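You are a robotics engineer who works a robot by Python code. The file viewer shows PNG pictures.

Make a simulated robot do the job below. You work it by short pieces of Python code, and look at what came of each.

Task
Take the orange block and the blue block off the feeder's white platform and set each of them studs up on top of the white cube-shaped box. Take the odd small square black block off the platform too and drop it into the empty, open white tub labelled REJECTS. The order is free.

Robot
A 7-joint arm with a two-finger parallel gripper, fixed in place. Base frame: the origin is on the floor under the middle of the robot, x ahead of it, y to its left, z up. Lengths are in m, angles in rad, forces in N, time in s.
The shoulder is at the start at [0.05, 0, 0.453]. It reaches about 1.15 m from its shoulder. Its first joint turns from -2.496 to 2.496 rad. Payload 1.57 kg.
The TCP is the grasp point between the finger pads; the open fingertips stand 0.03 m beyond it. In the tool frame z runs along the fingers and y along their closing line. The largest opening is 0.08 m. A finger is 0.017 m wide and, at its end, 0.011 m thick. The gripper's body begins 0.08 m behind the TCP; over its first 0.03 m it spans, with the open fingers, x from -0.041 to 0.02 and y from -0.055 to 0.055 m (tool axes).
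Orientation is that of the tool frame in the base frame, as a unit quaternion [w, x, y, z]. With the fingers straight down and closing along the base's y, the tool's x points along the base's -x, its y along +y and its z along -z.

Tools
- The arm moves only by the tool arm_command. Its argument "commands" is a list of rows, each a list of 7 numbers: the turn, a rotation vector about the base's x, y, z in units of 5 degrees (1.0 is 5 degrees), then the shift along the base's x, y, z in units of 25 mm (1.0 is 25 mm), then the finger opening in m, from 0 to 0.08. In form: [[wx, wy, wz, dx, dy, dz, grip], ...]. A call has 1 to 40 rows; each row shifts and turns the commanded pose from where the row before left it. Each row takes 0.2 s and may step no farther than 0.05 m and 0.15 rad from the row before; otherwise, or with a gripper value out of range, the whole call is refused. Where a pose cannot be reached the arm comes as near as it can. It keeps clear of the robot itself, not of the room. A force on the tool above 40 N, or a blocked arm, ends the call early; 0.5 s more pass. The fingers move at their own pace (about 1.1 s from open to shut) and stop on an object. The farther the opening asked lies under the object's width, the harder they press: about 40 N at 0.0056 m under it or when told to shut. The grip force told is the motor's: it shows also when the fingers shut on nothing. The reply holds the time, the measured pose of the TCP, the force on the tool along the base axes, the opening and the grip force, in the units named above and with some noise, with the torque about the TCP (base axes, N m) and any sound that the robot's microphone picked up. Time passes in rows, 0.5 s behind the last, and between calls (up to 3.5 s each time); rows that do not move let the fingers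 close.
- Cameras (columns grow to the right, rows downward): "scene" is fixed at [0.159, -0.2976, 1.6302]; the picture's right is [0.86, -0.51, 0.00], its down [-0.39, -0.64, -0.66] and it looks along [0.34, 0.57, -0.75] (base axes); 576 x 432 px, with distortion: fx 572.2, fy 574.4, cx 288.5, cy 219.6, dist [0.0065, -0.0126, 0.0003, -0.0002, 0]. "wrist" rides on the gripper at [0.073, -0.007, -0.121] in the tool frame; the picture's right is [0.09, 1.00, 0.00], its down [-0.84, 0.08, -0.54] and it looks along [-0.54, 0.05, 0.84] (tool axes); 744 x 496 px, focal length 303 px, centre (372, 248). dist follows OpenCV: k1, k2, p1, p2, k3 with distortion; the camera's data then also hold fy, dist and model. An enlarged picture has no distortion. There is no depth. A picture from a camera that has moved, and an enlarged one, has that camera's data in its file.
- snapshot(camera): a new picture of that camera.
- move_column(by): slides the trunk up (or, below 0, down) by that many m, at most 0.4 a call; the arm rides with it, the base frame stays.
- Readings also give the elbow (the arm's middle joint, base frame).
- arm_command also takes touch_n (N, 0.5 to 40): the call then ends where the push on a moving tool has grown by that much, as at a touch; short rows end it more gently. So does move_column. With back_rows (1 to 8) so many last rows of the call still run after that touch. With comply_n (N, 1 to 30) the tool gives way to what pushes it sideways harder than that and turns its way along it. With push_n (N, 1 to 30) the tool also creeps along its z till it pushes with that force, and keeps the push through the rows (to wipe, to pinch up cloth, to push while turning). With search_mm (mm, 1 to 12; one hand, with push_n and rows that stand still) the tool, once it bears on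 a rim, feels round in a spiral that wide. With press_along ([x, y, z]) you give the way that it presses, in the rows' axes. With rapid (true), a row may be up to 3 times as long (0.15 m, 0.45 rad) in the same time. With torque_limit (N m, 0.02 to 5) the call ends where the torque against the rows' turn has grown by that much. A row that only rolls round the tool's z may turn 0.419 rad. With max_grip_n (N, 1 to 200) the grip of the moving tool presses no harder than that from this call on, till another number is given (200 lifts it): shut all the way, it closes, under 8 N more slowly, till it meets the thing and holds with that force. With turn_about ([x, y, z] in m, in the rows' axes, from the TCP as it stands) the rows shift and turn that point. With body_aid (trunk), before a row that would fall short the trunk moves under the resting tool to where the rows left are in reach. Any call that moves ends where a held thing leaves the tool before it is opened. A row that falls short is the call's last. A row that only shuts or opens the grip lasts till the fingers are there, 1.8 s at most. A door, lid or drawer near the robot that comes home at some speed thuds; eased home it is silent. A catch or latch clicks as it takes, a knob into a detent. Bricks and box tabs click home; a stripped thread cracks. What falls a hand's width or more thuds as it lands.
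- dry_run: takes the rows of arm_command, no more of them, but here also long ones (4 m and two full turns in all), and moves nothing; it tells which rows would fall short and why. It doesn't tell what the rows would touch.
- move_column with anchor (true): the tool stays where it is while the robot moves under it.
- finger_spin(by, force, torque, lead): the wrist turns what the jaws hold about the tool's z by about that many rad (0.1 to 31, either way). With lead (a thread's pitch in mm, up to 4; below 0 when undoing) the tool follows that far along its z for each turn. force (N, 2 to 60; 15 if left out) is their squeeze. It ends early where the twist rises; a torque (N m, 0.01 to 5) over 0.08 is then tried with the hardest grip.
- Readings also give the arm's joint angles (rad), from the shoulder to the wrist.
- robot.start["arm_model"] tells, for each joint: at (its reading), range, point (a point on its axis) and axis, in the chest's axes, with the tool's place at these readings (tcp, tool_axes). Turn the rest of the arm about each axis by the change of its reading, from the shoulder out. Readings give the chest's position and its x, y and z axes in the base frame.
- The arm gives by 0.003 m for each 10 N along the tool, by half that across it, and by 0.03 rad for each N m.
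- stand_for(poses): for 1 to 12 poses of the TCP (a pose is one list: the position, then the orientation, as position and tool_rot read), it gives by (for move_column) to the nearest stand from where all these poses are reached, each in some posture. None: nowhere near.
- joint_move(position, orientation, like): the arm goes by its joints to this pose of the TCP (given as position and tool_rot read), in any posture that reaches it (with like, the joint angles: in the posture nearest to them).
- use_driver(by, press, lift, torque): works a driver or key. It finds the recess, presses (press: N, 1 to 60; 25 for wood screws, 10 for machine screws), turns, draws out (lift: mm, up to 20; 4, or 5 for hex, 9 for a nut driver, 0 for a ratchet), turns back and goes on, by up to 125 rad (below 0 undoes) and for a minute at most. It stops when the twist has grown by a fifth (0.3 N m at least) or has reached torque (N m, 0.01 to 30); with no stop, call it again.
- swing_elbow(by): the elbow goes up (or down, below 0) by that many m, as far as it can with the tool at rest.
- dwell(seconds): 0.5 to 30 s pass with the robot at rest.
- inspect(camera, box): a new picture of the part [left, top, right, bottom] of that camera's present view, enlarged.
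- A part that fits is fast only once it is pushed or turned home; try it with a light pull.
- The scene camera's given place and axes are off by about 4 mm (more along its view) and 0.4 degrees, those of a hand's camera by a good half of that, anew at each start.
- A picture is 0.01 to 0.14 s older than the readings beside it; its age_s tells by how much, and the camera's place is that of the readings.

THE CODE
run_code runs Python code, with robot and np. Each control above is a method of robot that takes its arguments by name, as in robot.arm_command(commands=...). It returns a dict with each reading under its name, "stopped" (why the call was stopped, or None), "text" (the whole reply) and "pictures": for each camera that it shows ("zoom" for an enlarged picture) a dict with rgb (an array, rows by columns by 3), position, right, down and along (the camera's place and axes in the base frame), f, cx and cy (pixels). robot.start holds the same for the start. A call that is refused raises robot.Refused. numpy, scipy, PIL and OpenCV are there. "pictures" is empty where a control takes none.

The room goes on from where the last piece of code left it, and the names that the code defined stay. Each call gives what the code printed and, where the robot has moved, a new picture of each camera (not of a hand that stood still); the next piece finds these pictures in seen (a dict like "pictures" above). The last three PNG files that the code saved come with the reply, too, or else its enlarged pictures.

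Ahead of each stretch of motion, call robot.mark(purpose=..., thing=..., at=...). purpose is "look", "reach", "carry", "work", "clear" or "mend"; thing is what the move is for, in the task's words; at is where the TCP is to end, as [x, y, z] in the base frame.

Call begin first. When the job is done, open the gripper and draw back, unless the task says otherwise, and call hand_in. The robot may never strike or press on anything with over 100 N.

Request:
begin()

```text
The code runs in /workdir/runs/start0.
t: 0.0
position: [0.1824, 0.4667, 0.7377]
tool_rot: [0.0, 0.0, 1.0, 0.001]
force: [1.2, 1.0, 0.4]
ft_torque: [-0.01, -0.04, 0.0]
finger_gap: 0.08
grasp_force: 0.1
joint angles: [-1.29, 0.099, -0.002, 0.281, 0.005, 0.572, 1.292]
elbow: [0.1194, 0.2329, 1.0245]
trunk travel left (down, up): [-0.173, 0.037]
chest position: [0.0002, 0.0011, 0.5365]
chest axes: [[1.0, 0.0, 0.0001], [0.0, 1.0, -0.003], [-0.0001, 0.003, 1.0]]
at 0 s; pictures: scene, wrist
```

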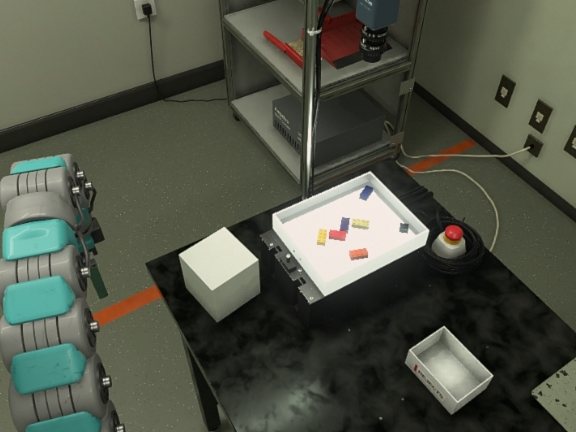

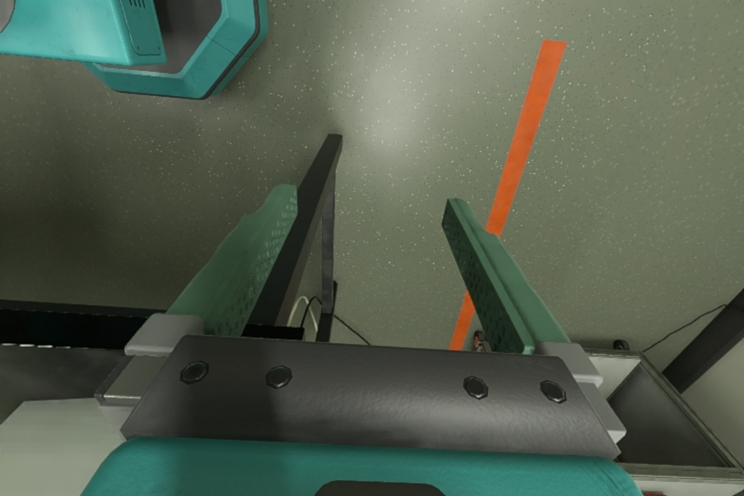

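```python
from PIL import Image
import json
print(robot.start.keys())
for k,v in robot.start.items():
    if k!='pictures': print(k, v)
for c,p in robot.start['pictures'].items():
    print(c, {k:v for k,v in p.items() if k!='rgb'})
z=robot.inspect(camera='scene', box=[260,160,440,310])
print({k:v for k,v in z['pictures']['zoom'].items() if k!='rgb'}, z['pictures']['zoom']['rgb'].shape)
Image.fromarray(z['pictures']['zoom']['rgb']).save('a.png')
z2=robot.inspect(camera='scene', box=[310,175,420,270])
Image.fromarray(z2['pictures']['zoom']['rgb']).save('b.png')
```

```text
dict_keys(['stopped', 'text', 't', 'position', 'tool_rot', 'force', 'ft_torque', 'finger_gap', 'grasp_force', 'joint angles', 'elbow', 'trunk travel left (down, up)', 'chest position', 'chest axes', 'pictures', 'arm_model'])
stopped None
text t: 0.0
position: [0.1824, 0.4667, 0.7377]
tool_rot: [0.0, 0.0, 1.0, 0.001]
force: [1.2, 1.0, 0.4]
ft_torque: [-0.01, -0.04, 0.0]
finger_gap: 0.08
grasp_force: 0.1
joint angles: [-1.29, 0.099, -0.002, 0.281, 0.005, 0.572, 1.292]
elbow: [0.1194, 0.2329, 1.0245]
trunk travel left (down, up): [-0.173, 0.037]
chest position: [0.0002, 0.0011, 0.5365]
chest axes: [[1.0, 0.0, 0.0001], [0.0, 1.0, -0.003], [-0.0001, 0.003, 1.0]]
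t 0.0
position [0.1824, 0.4667, 0.7377]
tool_rot [0.0, 0.0, 1.0, 0.001]
force [1.2, 1.0, 0.4]
ft_torque [-0.01, -0.04, 0.0]
finger_gap 0.08
grasp_force 0.1
joint angles [-1.29, 0.099, -0.002, 0.281, 0.005, 0.572, 1.292]
elbow [0.1194, 0.2329, 1.0245]
trunk travel left (down, up) [-0.173, 0.037]
chest position [0.0002, 0.0011, 0.5365]
chest axes [[1.0, 0.0, 0.0001], [0.0, 1.0, -0.003], [-0.0001, 0.003, 1.0]]
arm_model {'at': [-1.28927, 0.10001, -0.00209, 0.28047, 0.00471, 0.57264, 1.29207], 'range': [[-2.46091, 2.46091], [-0.41888, 0.64577], [-0.62832, 0.62832], [-0.29671, 0.64577], [-2.86234, 2.86234], [-0.68068, 0.68068], [-3.00197, 3.00197]], 'point': [[0.05, -0.0014, -0.0847], [0.056, 0.0186, 0.1425], [0.0677, 0.0591, 0.2801], [0.1169, 0.2323, 0.4864], [0.1366, 0.3007, 0.4973], [0.1827, 0.4617, 0.4172], [0.1827, 0.462, 0.3572]], 'axis': [[-0.0001, 0.003, -1.0], [-2.8819, 0.8335, 0.0027], [0.5309, 1.8373, -0.5853], [-3.8438, 1.1068, -0.012], [0.2731, 0.95, 0.1513], [-2.8835, 0.828, 0.0049], [-0.0002, 0.0052, -1.0]], 'slides': [False, False, False, False, False, False, False], 'tcp': [0.1826, 0.4628, 0.2022], 'tool_axes': [[-1.0, 0.001, 0.0002], [0.001, 1.0, 0.0052], [-0.0002, 0.0052, -1.0]]}
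scene {'position': array([ 0.159 , -0.2976,  1.6302]), 'right': array([ 0.8575, -0.5145,  0.    ]), 'down': array([-0.3862, -0.6436, -0.6608]), 'along': array([ 0.34  ,  0.5666, -0.7506]), 'f': 572.2, 'cx': 288.5, 'cy': 219.6, 'fy': 574.4, 'dist': array([ 0.0065, -0.0126,  0.0003, -0.0002,  0.    ]), 'model': 'radial', 'age_s': 0.043}
wrist {'position': array([0.109 , 0.46  , 0.8593]), 'right': array([-0.0912,  0.9958,  0.0013]), 'down': array([0.8369, 0.076 , 0.542 ]), 'along': array([ 0.5396,  0.0505, -0.8404]), 'f': 303.0, 'cx': 372.0, 'cy': 248.0, 'age_s': 0.04}
{'position': array([ 0.159 , -0.2976,  1.6302]), 'right': array([ 0.8575, -0.5145,  0.    ]), 'down': array([-0.3862, -0.6436, -0.6608]), 'along': array([ 0.34  ,  0.5666, -0.7506]), 'f': 1667.1, 'cx': 108.7, 'cy': 172.9, 'age_s': 0.043} (435, 576, 3)
at 0 s; pictures: a.png, b.png
```

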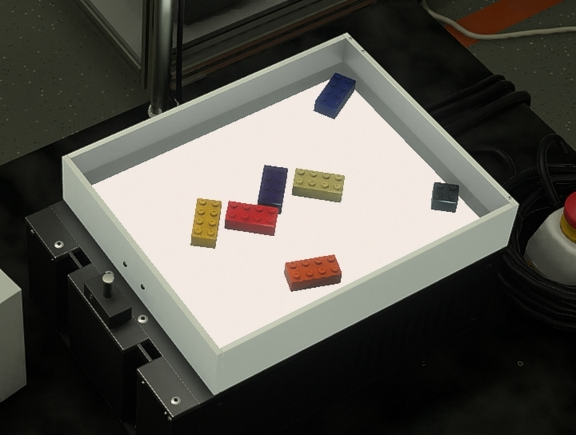

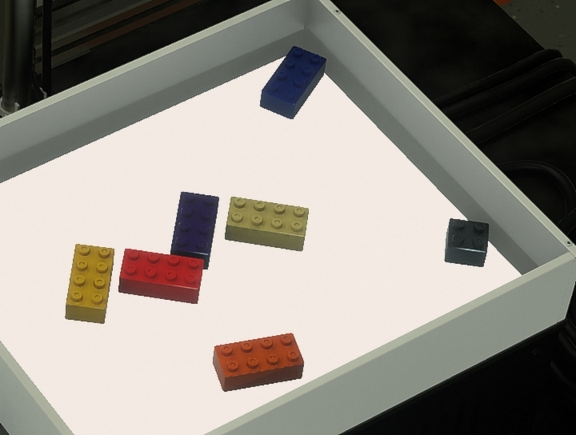

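```python
def zoom(cam, box, name=None):
    z=robot.inspect(camera=cam, box=box)['pictures']['zoom']
    if name: Image.fromarray(z['rgb']).save(name)
    return z
zb=zoom('scene',[335,168,407,222]); zk=zoom('scene',[368,200,440,254]); zo=zoom('scene',[312,210,384,264])
im=np.vstack([np.hstack([zb['rgb'],zk['rgb']]),np.hstack([zo['rgb'],zo['rgb']*0])])
Image.fromarray(im).save('a.png')
zc=zoom('scene',[160,215,310,328],'b.png'); zt=zoom('scene',[385,315,525,420],'c.png')
for z in (zb,zk,zo,zc,zt): print(z['f'],z['cx'],z['cy'],z['rgb'].shape)
```

```text
4581.6 -372.7 413.5 (435, 576, 3)
4576.5 -635.6 158.6 (435, 576, 3)
4576.5 -187.8 78.7 (435, 576, 3)
2198.1 493.2 19.0 (435, 576, 3)
2355.8 -397.2 -388.5 (435, 576, 3)
at 0 s; pictures: a.png, b.png, c.png
```

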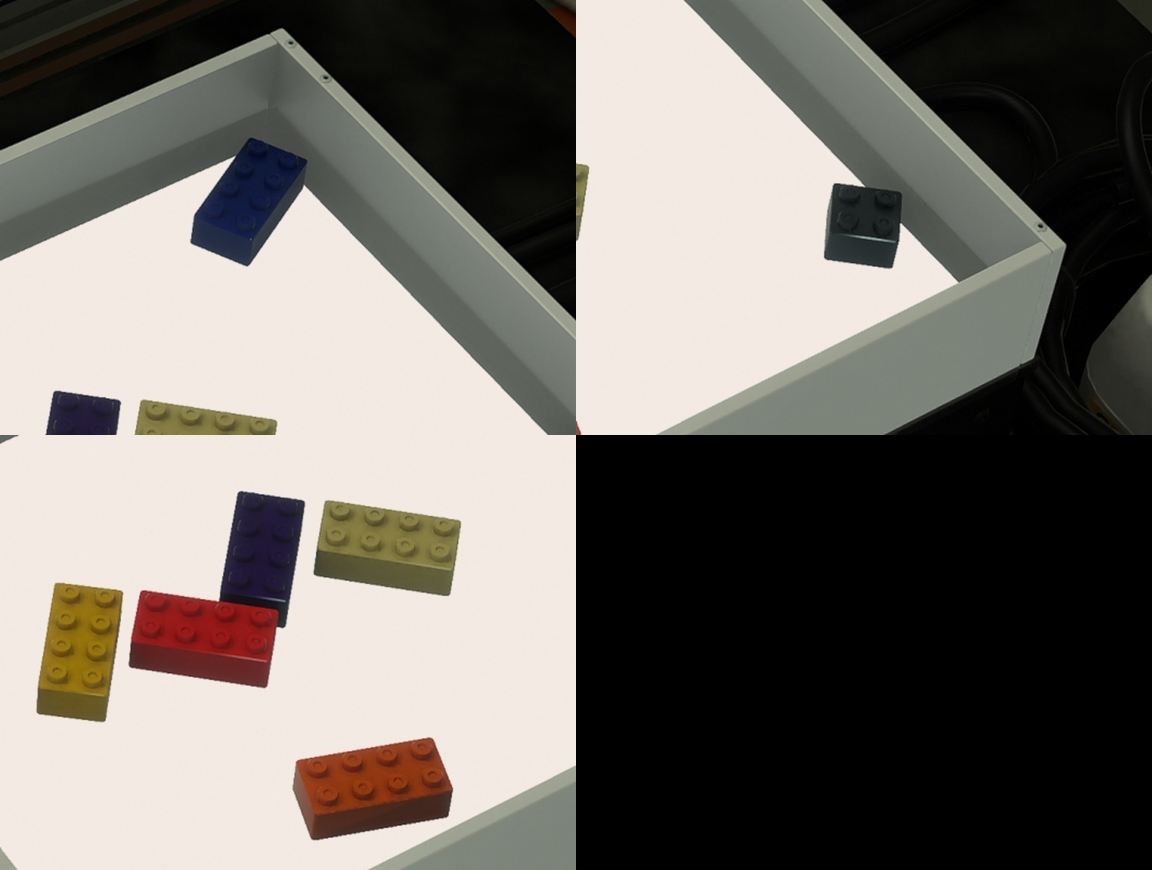

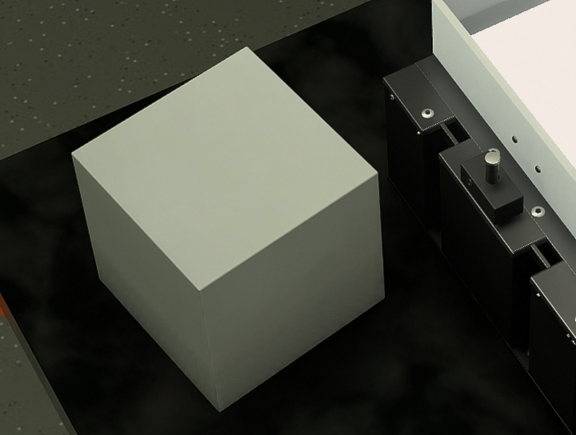

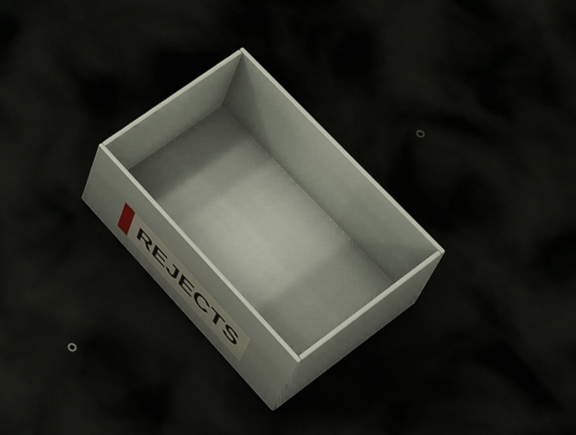

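```python
import cv2
S=robot.start['pictures']['scene']; W0=robot.start['pictures']['wrist']
def ray(p,u,v):
    fy=p.get('fy',p['f'])
    if 'dist' in p:
        K=np.array([[p['f'],0,p['cx']],[0,fy,p['cy']],[0,0,1]])
        x,y=cv2.undistortPoints(np.array([[[u,v]]],float),K,np.array(p['dist'],float))[0,0]
    else:
        x=(u-p['cx'])/p['f']; y=(v-p['cy'])/fy
    d=np.array(p['along'])+x*np.array(p['right'])+y*np.array(p['down'])
    return np.array(p['position'],float), d/np.linalg.norm(d)
def onz(p,u,v,z):
    o,d=ray(p,u,v); return o+d*(z-o[2])/d[2]
def proj(p,X):
    X=np.asarray(X,float)-p['position']
    a=X@p['along']
    return np.stack([p['cx']+p['f']*(X@p['right'])/a, p['cy']+p.get('fy',p['f'])*(X@p['down'])/a],-1)
def tri(*rs):
    A=np.zeros((3,3));b=np.zeros(3)
    for o,d in rs:
        M=np.eye(3)-np.outer(d,d);A+=M;b+=M@o
    X=np.linalg.solve(A,b)
    return X,[np.linalg.norm(np.cross(X-o,d)) for o,d in rs]
np.set_printoptions(precision=4,suppress=True)
for z in (0.78,0.8,0.82,0.84,0.86):
    P=[onz(zo,u,v-435,z) for u,v in [(295,760),(433,737),(452,786),(313,812)]]
    print(z,np.mean(P,0),[round(np.linalg.norm(P[i]-P[(i+1)%4]),4) for i in range(4)])
for z in (0.78,0.8,0.82,0.84,0.86):
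    P=[onz(zc,u,v,z) for u,v in [(72,153),(247,47),(378,172),(201,290)]]
    print(z,np.array(P).round(3).tolist(),[round(np.linalg.norm(P[i]-P[(i+1)%4]),4) for i in range(4)])
zw=zoom('wrist',[0,280,330,496],'a.png')
zp=zoom('scene',[260,0,460,200],'b.png')
zh=zoom('scene',[0,140,220,330],'c.png')
```

```text
0.78 [0.6155 0.2061 0.78  ] [np.float64(0.034), np.float64(0.0151), np.float64(0.0341), np.float64(0.0158)]
0.8 [0.6048 0.1943 0.8   ] [np.float64(0.0332), np.float64(0.0147), np.float64(0.0333), np.float64(0.0154)]
0.82 [0.5941 0.1824 0.82  ] [np.float64(0.0324), np.float64(0.0143), np.float64(0.0325), np.float64(0.0151)]
0.84 [0.5833 0.1706 0.84  ] [np.float64(0.0316), np.float64(0.014), np.float64(0.0317), np.float64(0.0147)]
0.86 [0.5726 0.1587 0.86  ] [np.float64(0.0308), np.float64(0.0136), np.float64(0.0309), np.float64(0.0143)]
0.78 [[0.323, 0.375, 0.78], [0.427, 0.392, 0.78], [0.445, 0.288, 0.78], [0.341, 0.27, 0.78]] [np.float64(0.1056), np.float64(0.106), np.float64(0.1055), np.float64(0.1068)]
0.8 [[0.319, 0.359, 0.8], [0.42, 0.376, 0.8], [0.438, 0.274, 0.8], [0.337, 0.257, 0.8]] [np.float64(0.1031), np.float64(0.1035), np.float64(0.103), np.float64(0.1043)]
0.82 [[0.315, 0.344, 0.82], [0.414, 0.36, 0.82], [0.432, 0.261, 0.82], [0.333, 0.243, 0.82]] [np.float64(0.1006), np.float64(0.101), np.float64(0.1005), np.float64(0.1018)]
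0.84 [[0.311, 0.328, 0.84], [0.408, 0.344, 0.84], [0.425, 0.247, 0.84], [0.328, 0.23, 0.84]] [np.float64(0.0981), np.float64(0.0985), np.float64(0.098), np.float64(0.0993)]
0.86 [[0.307, 0.312, 0.86], [0.402, 0.328, 0.86], [0.418, 0.233, 0.86], [0.324, 0.217, 0.86]] [np.float64(0.0957), np.float64(0.096), np.float64(0.0956), np.float64(0.0968)]
at 0 s; pictures: a.png, b.png, c.png
```

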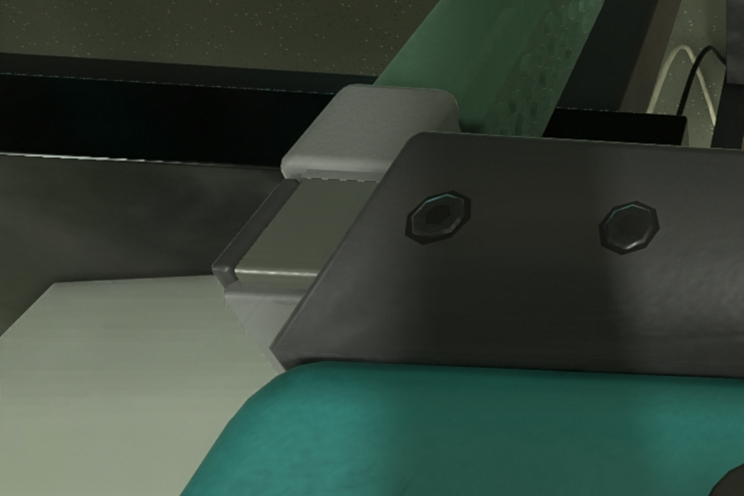

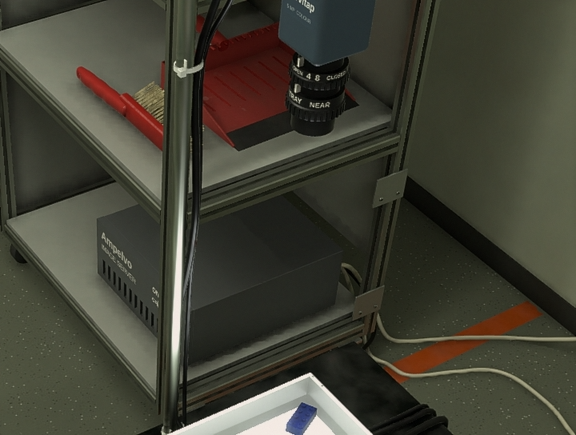

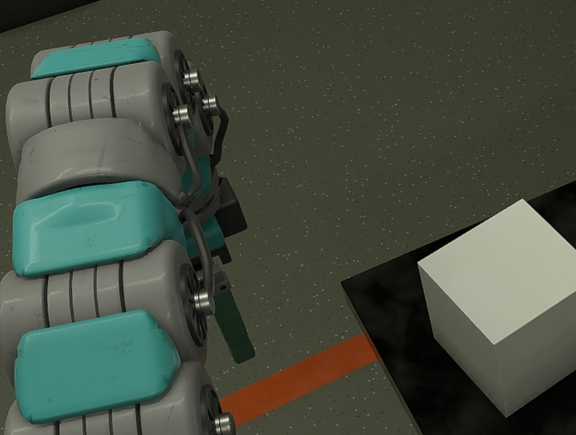

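```python
X,e=tri(ray(zc,220,411),ray(zw,53,284));print(X,e)
zt0=X[2]
def vert_h(p,bot,top,z0):
    B=onz(p,*bot,z0); o,d=ray(p,*top)
    t=((B-o)[:2]@d[:2])/(d[:2]@d[:2]); T=o+t*d
    return B,T
for b,t in [((220,411),(201,290)),((385,297),(378,172)),((99,279),(72,153))]:
    print('cube',*vert_h(zc,b,t,zt0))
for b,t in [((273,409),(300,359)),((82,197),(101,145)),((415,303),(444,251))]:
    print('tub',*vert_h(zt,b,t,zt0))
zf=z['pictures']['zoom'] if isinstance(z,dict) and 'pictures' in z else zoom('scene',[260,160,440,310])
for h in (0.80,0.82,0.84,0.86):
    P=[onz(zf,u,v,h) for u,v in [(62,157),(347,33),(518,204),(219,354)]]
    print(h,np.array(P).round(3).tolist(),[round(np.linalg.norm(P[i]-P[(i+1)%4]),4) for i in range(4)])
zff=zoom('scene',[240,215,360,335])
g=(np.clip(zff['rgb']/255.,0,1)**0.45*255).astype(np.uint8)
Image.fromarray(g).resize((1152,870),Image.LANCZOS).save('a.png')
print(onz(S,146,263,zt0))
```

```text
[0.3314 0.2354 0.7381] [np.float64(0.004087949094085998), np.float64(0.004087949094085973)]
cube [0.328  0.2322 0.7381] [0.329  0.2319 0.8373]
cube [0.4252 0.2484 0.7381] [0.4257 0.2481 0.838 ]
cube [0.3103 0.3297 0.7381] [0.3114 0.3294 0.838 ]
tub [ 0.574  -0.1123  0.7381] [ 0.5741 -0.1125  0.7844]
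tub [ 0.567  -0.0031  0.7381] [ 0.5675 -0.0038  0.7826]
tub [ 0.6522 -0.1084  0.7381] [ 0.6521 -0.108   0.7832]
0.8 [[0.516, 0.357, 0.8], [0.75, 0.356, 0.8], [0.75, 0.168, 0.8], [0.517, 0.169, 0.8]] [np.float64(0.2346), np.float64(0.1873), np.float64(0.2331), np.float64(0.1879)]
0.82 [[0.507, 0.342, 0.82], [0.736, 0.34, 0.82], [0.736, 0.157, 0.82], [0.509, 0.158, 0.82]] [np.float64(0.2289), np.float64(0.1828), np.float64(0.2275), np.float64(0.1834)]
0.84 [[0.498, 0.326, 0.84], [0.722, 0.324, 0.84], [0.722, 0.146, 0.84], [0.5, 0.147, 0.84]] [np.float64(0.2233), np.float64(0.1783), np.float64(0.2219), np.float64(0.1788)]
0.86 [[0.49, 0.31, 0.86], [0.707, 0.309, 0.86], [0.708, 0.135, 0.86], [0.491, 0.136, 0.86]] [np.float64(0.2176), np.float64(0.1738), np.float64(0.2162), np.float64(0.1743)]
[0.2676 0.4224 0.7381]
at 0 s; pictures: a.png
```

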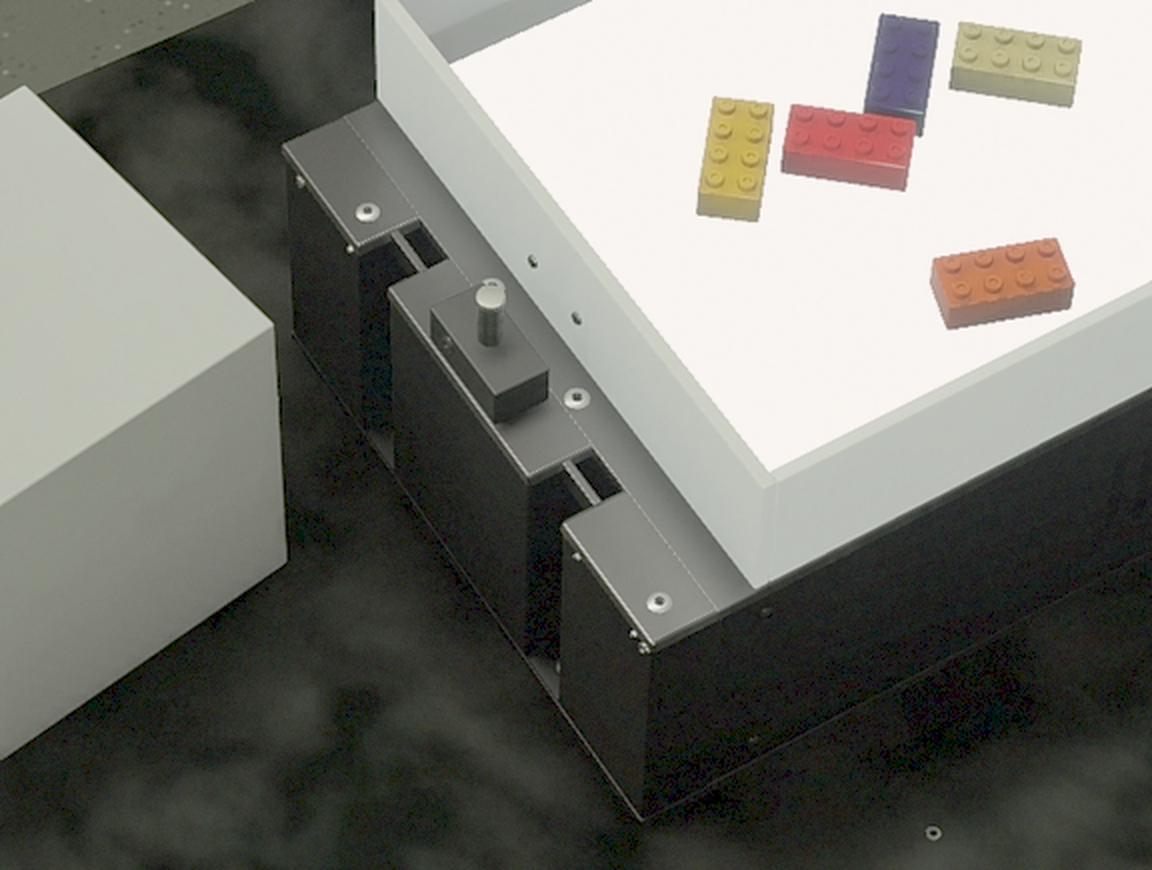

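```python
B,T=vert_h(zff,(320,410),(326,324),zt0);print(B,T)
B2,T2=vert_h(zff,(756/2,588/2),(768/2,486/2),T[2]);print(B2,T2)
rimz=T2[2]
P=[onz(zf,u,v,rimz) for u,v in [(62,157),(347,33),(518,204),(219,354)]];print(np.array(P))
# inner corner
Tin=onz(zb,277,43,rimz);print('inner top',Tin)
for uv in [(272,107),(268,143)]:
    o,d=ray(zb,*uv);t=((Tin-o)[:2]@d[:2])/(d[:2]@d[:2]);print(o+t*d)
# lens
for zz in (1.0,1.05,1.1,1.15,1.2): print('lens',onz(zp,313,127,zz))
for zz in (0.738,0.8,0.9,1.0,1.1,1.2): print('pole',onz(zp,175,430,zz),onz(zp,182,2,zz))
```

```text
[0.4623 0.1374 0.7381] [0.4629 0.137  0.8147]
[0.4926 0.1384 0.8147] [0.4931 0.138  0.8559]
[[0.4915 0.3132 0.8559]
 [0.7103 0.3118 0.8559]
 [0.7104 0.1371 0.8559]
 [0.493  0.138  0.8559]]
inner top [0.7064 0.3085 0.8559]
[0.7072 0.3077 0.8343]
[0.7074 0.3075 0.8218]
lens [0.7976 0.4523 1.    ]
lens [0.7469 0.3928 1.05  ]
lens [0.6963 0.3333 1.1   ]
lens [0.6456 0.2738 1.15  ]
lens [0.5949 0.2143 1.2   ]
pole [0.6319 0.4076 0.738 ] [1.0912 1.116  0.738 ]
pole [0.599  0.3586 0.8   ] [1.0264 1.0178 0.8   ]
pole [0.546  0.2795 0.9   ] [0.9219 0.8593 0.9   ]
pole [0.493  0.2005 1.    ] [0.8174 0.7009 1.    ]
pole [0.44   0.1215 1.1   ] [0.7129 0.5425 1.1   ]
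pole [0.387  0.0424 1.2   ] [0.6085 0.384  1.2   ]
at 0 s; pictures: none, as the robot has not moved
```

```python
from PIL import ImageDraw
am=robot.start['arm_model']; ch=np.array(robot.start['chest position']); CA=np.array(robot.start['chest axes'])
pts=np.array(am['point'])@CA+ch; print(pts, np.array(am['tcp'])@CA+ch)
za=zoom('scene',[0,140,200,290]); zb2=zoom('scene',[0,282,200,432])
ims=[]
for zz in (za,zb2):
    im=Image.fromarray(zz['rgb']).resize((1152,870),Image.LANCZOS);d=ImageDraw.Draw(im)
    for i,p in enumerate(list(pts)+[robot.start['position']]):
        u,v=proj(zz,p)*2; d.ellipse([u-4,v-4,u+4,v+4],fill='red'); d.text((u+6,v),str(i+1),fill='yellow')
    ims.append(im)
ims[0].save('a.png');ims[1].save('b.png')
print(za['f'],za['cx'],za['cy'],zb2['f'],zb2['cx'],zb2['cy'])
r=robot.dry_run(commands=[[0,0,0,0,0,8,0.08],[0,0,0,16,-12,0,0.08]]);print(r)
```

```text
[[ 0.0502 -0.0006  0.4518]
 [ 0.0562  0.0201  0.6789]
 [ 0.0679  0.061   0.8164]
 [ 0.1171  0.2349  1.0222]
 [ 0.1368  0.3033  1.0329]
 [ 0.1829  0.4641  0.9523]
 [ 0.1829  0.4642  0.8923]] [0.1828 0.4645 0.7373]
1650.3 831.0 230.8 1649.7 830.6 -176.7
{'stopped': None, 'text': 'would fall short: row 1, 2 (row 1: joint 6 at its end (1 is at the shoulder); short by 0.121 m and 0.0 rad; no clear posture reaches the last pose from here; it does with the tool turned by [0.367, -0.367, 0.0] rad about the base axes; with body_aid the robot looks for a place from which the rows are in reach)', 'would fall short': 'row 1, 2 (row 1: joint 6 at its end (1 is at the shoulder); short by 0.121 m and 0.0 rad; no clear posture reaches the last pose from here; it does with the tool turned by [0.367, -0.367, 0.0] rad about the base axes; with body_aid the robot looks for a place from which the rows are in reach)',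 'pictures': {}}
at 0 s; pictures: scene, wrist, a.png, b.png
```

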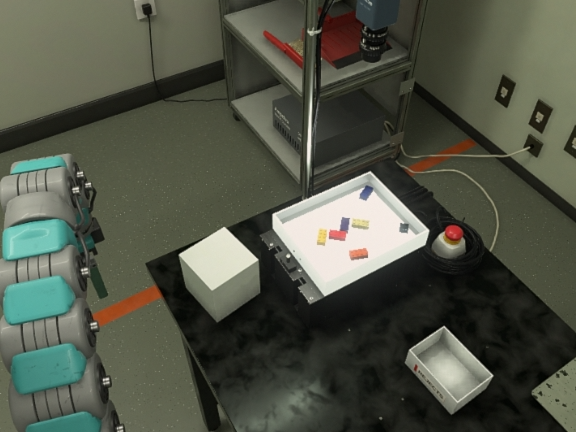

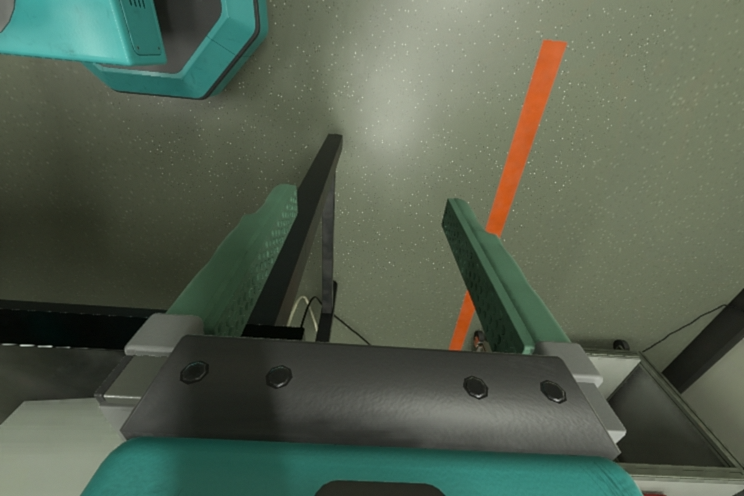

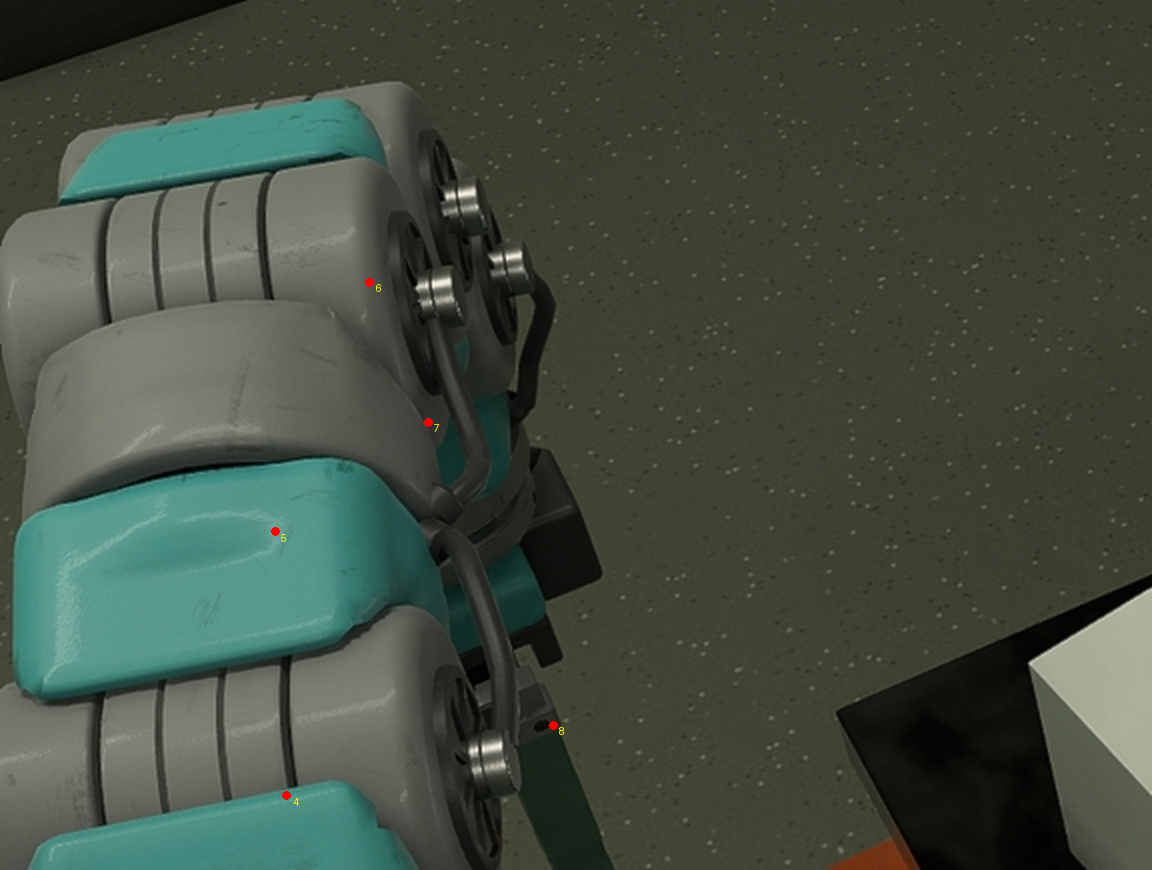

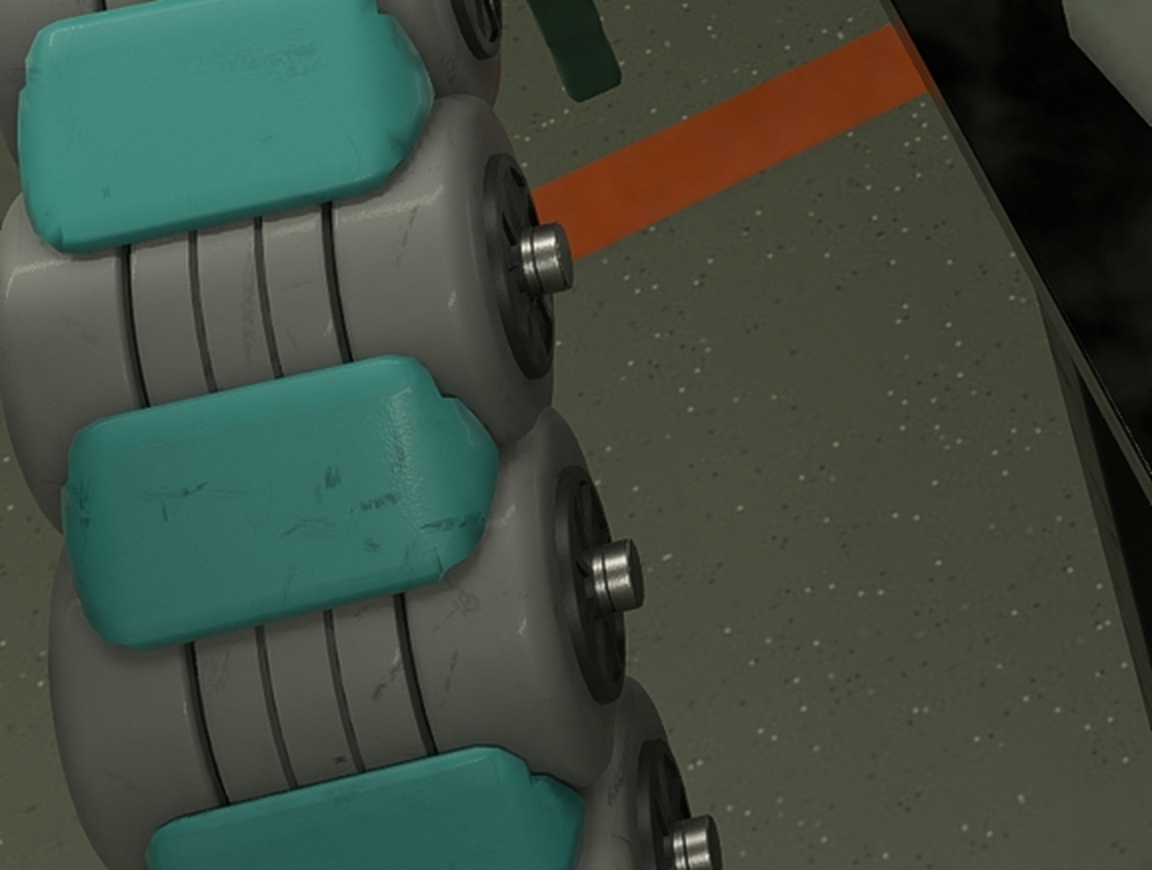

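```python
from scipy.optimize import least_squares
from scipy.spatial.transform import Rotation as Rot
def brick_pts(x,y,th,z0,L,Wd,H):
    c,s=np.cos(th),np.sin(th);out={}
    for i,(a,b) in enumerate([(-1,1),(1,1),(1,-1),(-1,-1)]):
        p=np.array([x+a*L/2*c-b*Wd/2*s,y+a*L/2*s+b*Wd/2*c])
        out['t%d'%i]=np.r_[p,z0+H];out['b%d'%i]=np.r_[p,z0]
    return out
z0=0.822
obs={'orange':(zo,{'t0':(295,760-435),'t1':(433,737-435),'t2':(452,786-435),'t3':(313,812-435),'b3':(312,840-435),'b2':(449,815-435),'b0':(293,788-435)},(0.59,0.17,-0.3,0.032)),
'blue':(zb,{'t0':(194,214),'t1':(248,137),'t2':(307,157),'t3':(251,237),'b3':(248,266),'b0':(191,243),'b2':(304,186)},(0.68,0.28,0.6,0.032)),
'black':(zk,{'t0':(827-576,229),'t1':(832-576,183),'t2':(902-576,190),'t3':(897-576,239),'b3':(893-576,268),'b0':(824-576,259)},(0.68,0.17,0.9,0.016))}
for k,(p,o,g) in obs.items():
    def res(v):
        B=brick_pts(v[0],v[1],v[2],z0,v[3],v[4],v[5])
        return np.concatenate([proj(p,B[n])-uv for n,uv in o.items()])
    s=least_squares(res,[*g,0.016,0.0096]);print(k,s.x,np.degrees(s.x[2]),np.abs(s.fun).max())
print('floor edge +x wall',onz(zb,308,191,z0),onz(zb,549,434,z0),onz(zk,684-576,0,z0),onz(zk,958-576,281,z0))
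print('floor edge +y wall',onz(zb,0,258,z0),onz(zb,233,157,z0))
print('rim inner -y',onz(zk,958-576,282,rimz),onz(zk,1040-576,242,rimz))
```

```text
orange [ 0.5877  0.1752 -0.3238  0.0318  0.0146  0.01  ] -18.552576443200024 1.4891942788719916
blue [0.6882 0.2903 0.5    0.0311 0.0154 0.0099] 28.65001034752106 1.728970550172619
black [0.6947 0.1818 0.8532 0.0148 0.0159 0.0102] 48.88714636717808 1.7945991814897297
floor edge +x wall [0.7058 0.2889 0.822 ] [0.7068 0.196  0.822 ] [0.7062 0.2636 0.822 ] [0.7064 0.16   0.822 ]
floor edge +y wall [0.6283 0.3091 0.822 ] [0.6969 0.3079 0.822 ]
rim inner -y [0.6832 0.1406 0.8559] [0.7062 0.1402 0.8559]
at 0 s; pictures: none, as the robot has not moved
```

```python
def avgzoom(cam,box,n=4):
    zs=[zoom(cam,box) for _ in range(n)]
    z=dict(zs[0]); z['rgb']=np.mean([q['rgb'].astype(float) for q in zs],0); return z
def stretch(a,lo,hi): return (np.clip((a-lo)/(hi-lo),0,1)*255).astype(np.uint8)
z1=avgzoom('scene',[348,168,392,202]); z2=avgzoom('scene',[388,210,432,244])
Image.fromarray(stretch(z1['rgb'],20,150)).resize((1152,870),Image.LANCZOS).save('a.png')
Image.fromarray(stretch(z2['rgb'],20,170)).resize((1152,870),Image.LANCZOS).save('b.png')
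print(z1['f'],z2['f'])
```

```text
7362.2 7362.2
at 0 s; pictures: a.png, b.png
```

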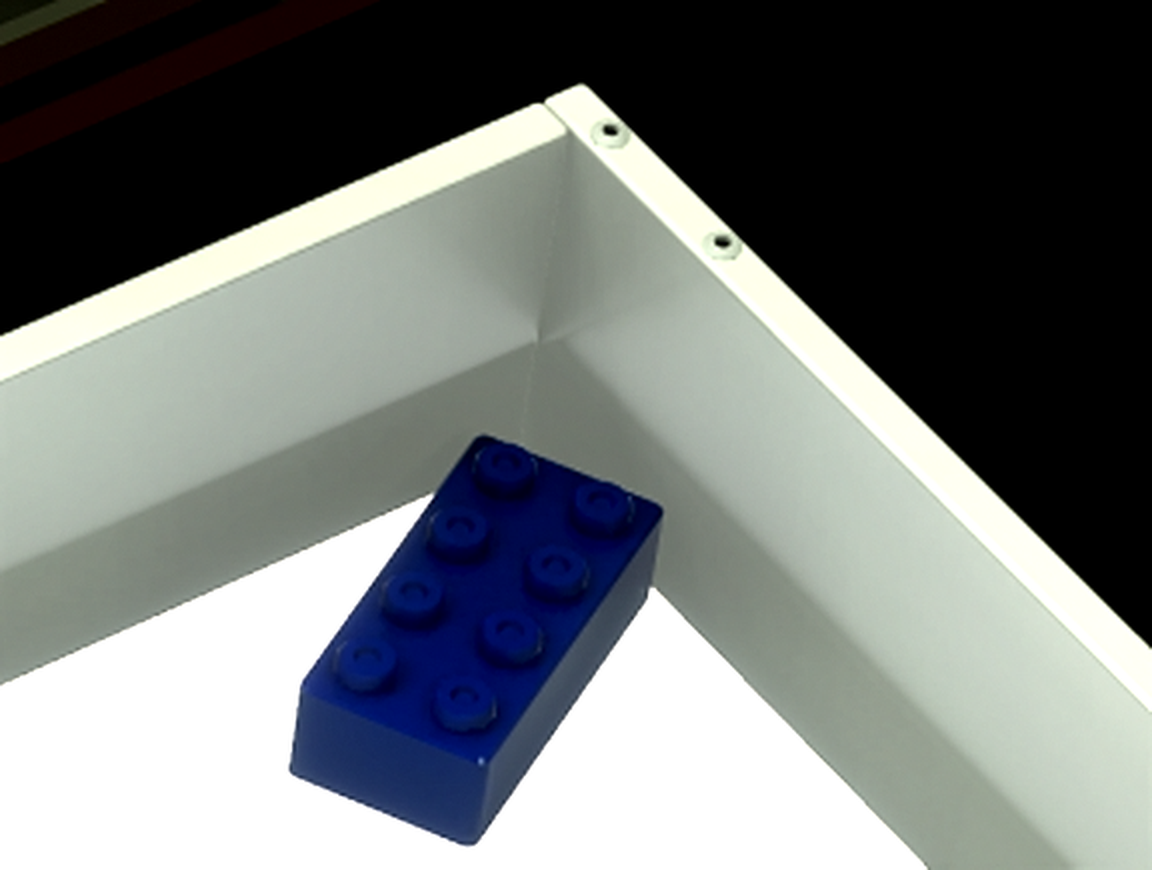

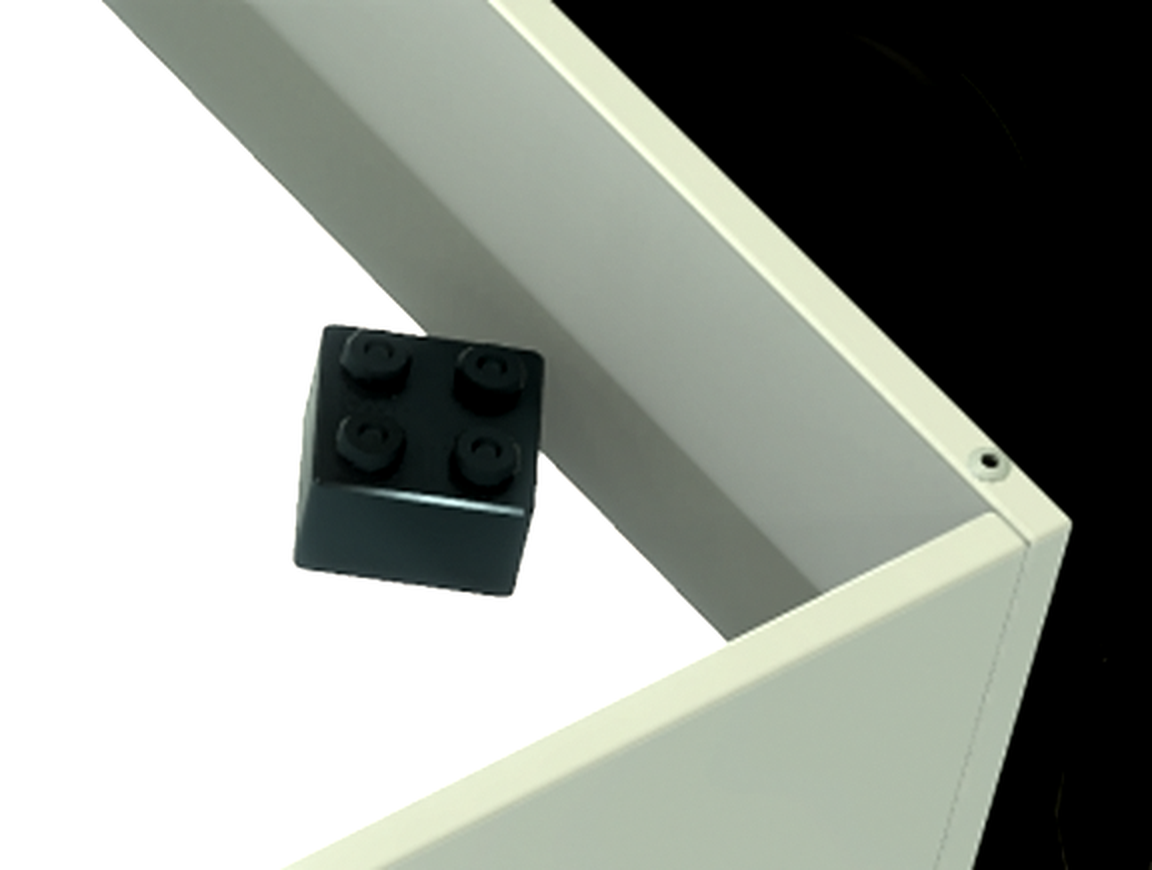

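```python
def Rv(v): return Rot.from_rotvec(v).as_matrix()
ex,ey,ez=np.eye(3)
def chain(q,par,trunk=0):
    a1,L2,a2,L3,a3,L4,a4,a5,L6,a6,a7=par
    p=np.array([0.05,0,0.4518+trunk]);R=Rv(-ez*q[0]);out=[('1',p.copy(),R)]
    def go(l):
        nonlocal p; p=p+R[:,2]*l
    for n,(ls,ax,a) in {'2':([a1,L2,L2],ey,q[1]),'3':([a2,L3],ex,q[2]),'4':([a3,L4,L4,L4],ey,q[3]),'5':([a4],ez,q[4]),'6':([a5,L6,L6],ey,q[5]),'7':([a6],ez,q[6])}.items():
        for l in ls:
            go(l);R=R@Rv(ax*a);out.append((n,p.copy(),R))
    go(a7);out.append(('t',p.copy(),R))
    return out
q0=np.array(am['at'])
par0=np.array([0.089,0.07,0.072,0.072,0.074,0.071,0.072,0.064,0.0716,0.06,0.155])
tg=np.vstack([pts,np.array(am['tcp'])@CA+ch])
def res(par):
    c=chain(q0,par); last={n:p for n,p,R in c}
    return np.r_[(np.array(list(last.values()))-tg).ravel(),(par-par0)*0.02]
s=least_squares(res,par0);par=s.x;print(par,np.abs(s.fun).max());print(chain(q0,par)[-1][2])
rng=np.array(am['range'])
R0=np.diag([-1.,1,-1])
def toolR(yaw,tilt,roll=0):
    # yaw of the hand (deg), tilt: fingertips lean forward about the closing line, roll: fingertips lean to hand's left
    return Rv(ez*np.radians(yaw))@Rv(-ey*np.radians(tilt))@Rv(ex*np.radians(roll))@R0
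def ik(P,R,trunk=0,qi=None):
    if qi is None:
        az=np.arctan2(P[1],P[0]-0.05); qi=np.array([-az,0.15,0,0.2,0,0.55,0.])
    def f(q):
        c=chain(q,par,trunk)[-1]
        return np.r_[c[1]-P,0.3*Rot.from_matrix(c[2]@R.T).as_rotvec(),0.003*q[2]]
    s=least_squares(f,np.clip(qi,rng[:,0]+1e-3,rng[:,1]-1e-3),bounds=(rng[:,0],rng[:,1]))
    return s.x,np.linalg.norm(s.fun[:6])
lens=np.array([0.601,0.223,1.19])
lensP=np.array([lens+[0.019*np.cos(a),0.019*np.sin(a),h] for a in np.linspace(0,6.28,16) for h in (0,0.02,0.04,0.06)]+[lens+[a,b,h] for a in(-0.025,0,0.025) for b in (-0.025,0,0.025) for h in (0.06,0.09,0.12,0.15)])
def clear(q,trunk=0,PP=None):
    PP=lensP if PP is None else PP
    best=9
    c=chain(q,par,trunk)
    for (n,p,R),(n2,p2,R2) in zip(c[5:-1],c[6:]):
        l=np.linalg.norm(p2-p);X=(PP-p)@R
        dz=X[:,2]-np.clip(X[:,2],0,l)
        dr=np.hypot(X[:,0],dz)-0.043; dy=np.abs(X[:,1])-0.06
        d=np.where((dr<0)&(dy<0),np.maximum(dr,dy),np.hypot(np.maximum(dr,0),np.maximum(dy,0)))
        best=min(best,d.min())
    return best
for name,xy,yaw in [('orange',(0.588,0.175),-18.5),('blue',(0.678,0.285),28.6),('black',(0.692,0.182),0),('cube',(0.37,0.29),20),('tub',(0.61,-0.055),0)]:
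    for tilt in (0,10,15,20,25,30):
        o=[]
        for h in (0.824,0.87,0.89):
            R=toolR(yaw,tilt);P=np.r_[xy,h]-0.03*R[:,2]
            q,e=ik(P,R,0.0);q2,e2=ik(P,R,0.035);o.append('e%.3f q6 %.2f/%.2f cl %.3f'%(e,q[5],q2[5],clear(q)))
        print(name,tilt,o)
```

```text
[0.0878 0.0705 0.0778 0.0662 0.0721 0.0719 0.072  0.0633 0.0719 0.06
 0.155 ] 0.0005540999999999999
[[-1.      0.0009 -0.0002]
 [ 0.0009  1.      0.0019]
 [ 0.0002  0.0019 -1.    ]]
orange 0 ['e0.048 q6 0.68/0.68 cl 0.099', 'e0.074 q6 0.68/0.68 cl 0.096', 'e0.086 q6 0.68/0.68 cl 0.093']
orange 10 ['e0.014 q6 0.68/0.66 cl 0.095', 'e0.040 q6 0.68/0.68 cl 0.089', 'e0.052 q6 0.68/0.68 cl 0.086']
orange 15 ['e0.000 q6 0.67/0.61 cl 0.094', 'e0.023 q6 0.68/0.68 cl 0.084', 'e0.035 q6 0.68/0.68 cl 0.082']
orange 20 ['e0.000 q6 0.61/0.56 cl 0.105', 'e0.006 q6 0.68/0.63 cl 0.078', 'e0.017 q6 0.68/0.67 cl 0.078']
orange 25 ['e0.000 q6 0.56/0.52 cl 0.115', 'e0.000 q6 0.64/0.58 cl 0.085', 'e0.000 q6 0.68/0.61 cl 0.074']
orange 30 ['e0.000 q6 0.52/0.48 cl 0.127', 'e0.000 q6 0.58/0.53 cl 0.096', 'e0.000 q6 0.62/0.56 cl 0.087']
blue 0 ['e0.096 q6 0.68/0.68 cl 0.093', 'e0.120 q6 0.68/0.68 cl 0.079', 'e0.130 q6 0.68/0.68 cl 0.075']
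blue 10 ['e0.055 q6 0.68/0.68 cl 0.084', 'e0.079 q6 0.68/0.68 cl 0.072', 'e0.090 q6 0.68/0.68 cl 0.068']
blue 15 ['e0.035 q6 0.68/0.68 cl 0.080', 'e0.059 q6 0.68/0.68 cl 0.069', 'e0.069 q6 0.68/0.68 cl 0.064']
blue 20 ['e0.015 q6 0.68/0.66 cl 0.077', 'e0.039 q6 0.68/0.68 cl 0.066', 'e0.049 q6 0.68/0.68 cl 0.060']
blue 25 ['e0.000 q6 0.63/0.55 cl 0.078', 'e0.019 q6 0.68/0.68 cl 0.062', 'e0.029 q6 0.68/0.68 cl 0.056']
blue 30 ['e0.000 q6 0.53/0.47 cl 0.095', 'e0.000 q6 0.66/0.55 cl 0.060', 'e0.010 q6 0.68/0.60 cl 0.053']
black 0 ['e0.086 q6 0.68/0.68 cl 0.090', 'e0.110 q6 0.68/0.68 cl 0.077', 'e0.121 q6 0.68/0.68 cl 0.074']
black 10 ['e0.047 q6 0.68/0.68 cl 0.082', 'e0.071 q6 0.68/0.68 cl 0.072', 'e0.081 q6 0.68/0.68 cl 0.068']
black 15 ['e0.027 q6 0.68/0.68 cl 0.079', 'e0.051 q6 0.68/0.68 cl 0.069', 'e0.062 q6 0.68/0.68 cl 0.064']
black 20 ['e0.007 q6 0.68/0.62 cl 0.076', 'e0.031 q6 0.68/0.68 cl 0.065', 'e0.042 q6 0.68/0.68 cl 0.060']
black 25 ['e0.000 q6 0.60/0.54 cl 0.085', 'e0.011 q6 0.68/0.63 cl 0.062', 'e0.022 q6 0.68/0.68 cl 0.056']
black 30 ['e0.000 q6 0.52/0.47 cl 0.102', 'e0.000 q6 0.62/0.54 cl 0.066', 'e0.003 q6 0.68/0.58 cl 0.052']
cube 0 ['e0.013 q6 0.68/0.66 cl 0.188', 'e0.043 q6 0.68/0.68 cl 0.187', 'e0.056 q6 0.68/0.68 cl 0.188']
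cube 10 ['e0.000 q6 0.62/0.57 cl 0.212', 'e0.005 q6 0.68/0.64 cl 0.198', 'e0.018 q6 0.68/0.67 cl 0.200']
cube 15 ['e0.000 q6 0.58/0.53 cl 0.230', 'e0.000 q6 0.65/0.59 cl 0.214', 'e0.000 q6 0.68/0.62 cl 0.209']
cube 20 ['e0.000 q6 0.54/0.49 cl 0.249', 'e0.000 q6 0.60/0.55 cl 0.233', 'e0.000 q6 0.63/0.58 cl 0.227']
cube 25 ['e0.000 q6 0.49/0.45 cl 0.269', 'e0.000 q6 0.55/0.51 cl 0.251', 'e0.000 q6 0.58/0.53 cl 0.243']
cube 30 ['e0.000 q6 0.45/0.41 cl 0.288', 'e0.000 q6 0.51/0.47 cl 0.267', 'e0.000 q6 0.54/0.49 cl 0.258']
tub 0 ['e0.047 q6 0.68/0.68 cl 0.209', 'e0.073 q6 0.68/0.68 cl 0.207', 'e0.085 q6 0.68/0.68 cl 0.207']
tub 10 ['e0.006 q6 0.68/0.63 cl 0.211', 'e0.032 q6 0.68/0.68 cl 0.210', 'e0.044 q6 0.68/0.68 cl 0.208']
tub 15 ['e0.000 q6 0.63/0.57 cl 0.217', 'e0.011 q6 0.68/0.65 cl 0.210', 'e0.023 q6 0.68/0.68 cl 0.209']
tub 20 ['e0.000 q6 0.56/0.51 cl 0.226', 'e0.000 q6 0.64/0.58 cl 0.214', 'e0.002 q6 0.68/0.61 cl 0.210']
tub 25 ['e0.000 q6 0.50/0.45 cl 0.236', 'e0.000 q6 0.57/0.52 cl 0.221', 'e0.000 q6 0.61/0.55 cl 0.216']
tub 30 ['e0.000 q6 0.44/0.40 cl 0.247', 'e0.000 q6 0.51/0.46 cl 0.230', 'e0.000 q6 0.54/0.49 cl 0.224']
at 0 s; pictures: none, as the robot has not moved
```

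```python
from scipy.interpolate import PchipInterpolator
def qR(q): return Rot.from_quat([q[1],q[2],q[3],q[0]]).as_matrix()
def pose_of(w):
    R=toolR(w[3],w[4]); return np.array(w[:3])-0.03*R[:,2],R
def w_of(r):
    R=qR(r['tool_rot']);P=np.array(r['position'])+0.03*R[:,2]
    a=Rot.from_matrix(R@R0.T).as_euler('ZYX',degrees=True)
    return np.r_[P,a[0],-a[1],r['finger_gap'],a[2]]
def plan(ws,v=0.03,wv=0.09,nmin=3):
    # ws: fingertip x,y,z,yaw,tilt,grip ; smooth path with eased speed
    ws=np.array(ws,float)
    d=[max(np.linalg.norm(b[:3]-a[:3])/v,np.radians(np.linalg.norm(b[3:5]-a[3:5]))/wv,1e-3) for a,b in zip(ws[:-1],ws[1:])]
    t=np.r_[0,np.cumsum(d)];f=PchipInterpolator(t,ws)
    n=max(nmin,int(np.ceil(t[-1]))+3)
    sp=np.minimum(1,np.minimum(np.arange(1,n+1),np.arange(n,0,-1))/4.)
    return f(np.r_[0,np.cumsum(sp)]/sp.sum()*t[-1])
def rows_of(W,start=None):
    rows=[];P,R=pose_of(W[0]) if start is None else start
    for w in W[1:]:
        P2,R2=pose_of(w)
        rows.append([*(Rot.from_matrix(R2@R.T).as_rotvec()/np.radians(5)),*((P2-P)/0.025),float(np.clip(w[5],0,0.08))]);P,R=P2,R2
    return [[float(x) for x in r] for r in rows]
def check(W,trunk=0.035):
    q=None
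    for w in W:
        P,R=pose_of(w);q,e=ik(P,R,trunk,q);print(w.round(3),'e%.3f'%e,q.round(2),'cl %.3f'%clear(q,trunk))
w0=w_of(robot.start);print(w0)
w0=w0[:6].copy();w0[2]+=0.035
Wp=plan([w0,[0.215,0.43,0.83,0,10,0.07],[0.30,0.35,0.885,-3,20,0.06],[0.45,0.24,0.89,-12,25,0.045],[0.565,0.183,0.885,-18.5,25,0.04]],v=0.035)
check(Wp)
```

```text
[ 0.1824  0.4668  0.7077  0.     -0.      0.08    0.1146]
[0.182 0.467 0.743 0.    0.    0.08 ] e0.000 [-1.29  0.1  -0.    0.28  0.    0.58  1.29] cl 0.397
[0.184 0.464 0.752 0.    0.926 0.079] e0.000 [-1.3   0.1  -0.    0.27 -0.02  0.58  1.3 ] cl 0.398
[0.188 0.459 0.769 0.    2.741 0.077] e0.000 [-1.31  0.1  -0.    0.26 -0.05  0.6   1.3 ] cl 0.402
[0.196 0.451 0.793 0.    5.363 0.075] e0.000 [-1.33  0.09 -0.    0.24 -0.09  0.62  1.3 ] cl 0.404
[0.209 0.437 0.82  0.    8.633 0.071] e0.000 [-1.34  0.09 -0.    0.23 -0.16  0.64  1.28] cl 0.404
[ 0.224  0.421  0.841 -0.1   11.679  0.068] e0.000 [-1.34  0.08 -0.    0.22 -0.21  0.65  1.25] cl 0.400
[ 0.245  0.4    0.86  -0.702 14.74   0.066] e0.000 [-1.32  0.07 -0.    0.22 -0.27  0.66  1.22] cl 0.386
[ 0.269  0.377  0.876 -1.656 17.512  0.063] e0.000 [-1.29  0.05 -0.    0.23 -0.32  0.66  1.18] cl 0.361
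[ 0.294  0.355  0.884 -2.74  19.625  0.061] e0.000 [-1.25  0.04  0.    0.23 -0.36  0.65  1.14] cl 0.333
[ 0.319  0.334  0.886 -3.902 21.043  0.058] e0.000 [-1.19  0.03  0.    0.25 -0.37  0.64  1.1 ] cl 0.305
[ 0.345  0.313  0.888 -5.385 22.344  0.055] e0.000 [-1.12  0.03  0.    0.25 -0.38  0.63  1.06] cl 0.277
[ 0.372  0.292  0.889 -7.094 23.474  0.052] e0.000 [-1.04  0.02  0.    0.26 -0.39  0.61  1.02] cl 0.249
[ 0.401  0.272  0.89  -8.919 24.347  0.049] e0.000 [-0.96  0.02  0.    0.26 -0.39  0.6   0.98] cl 0.221
[  0.429   0.253   0.89  -10.745  24.878   0.046] e0.000 [-0.88  0.03  0.    0.26 -0.39  0.6   0.94] cl 0.193
[  0.458   0.235   0.89  -12.472  25.      0.045] e0.000 [-0.8   0.04  0.    0.25 -0.37  0.59  0.89] cl 0.166
[  0.488   0.219   0.889 -14.171  25.      0.043] e0.000 [-0.72  0.05  0.    0.23 -0.36  0.59  0.84] cl 0.140
[  0.518   0.204   0.888 -15.89   25.      0.042] e0.000 [-0.65  0.07  0.    0.22 -0.35  0.59  0.8 ] cl 0.115
[  0.541   0.193   0.887 -17.191  25.      0.041] e0.000 [-0.6   0.09  0.    0.2  -0.34  0.59  0.78] cl 0.099
[  0.557   0.186   0.886 -18.063  25.      0.04 ] e0.000 [-0.57  0.1   0.    0.19 -0.34  0.6   0.76] cl 0.089
[  0.565   0.183   0.885 -18.5    25.      0.04 ] e0.000 [-0.55  0.11  0.    0.18 -0.34  0.6   0.75] cl 0.085
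at 0 s; pictures: none, as the robot has not moved
```

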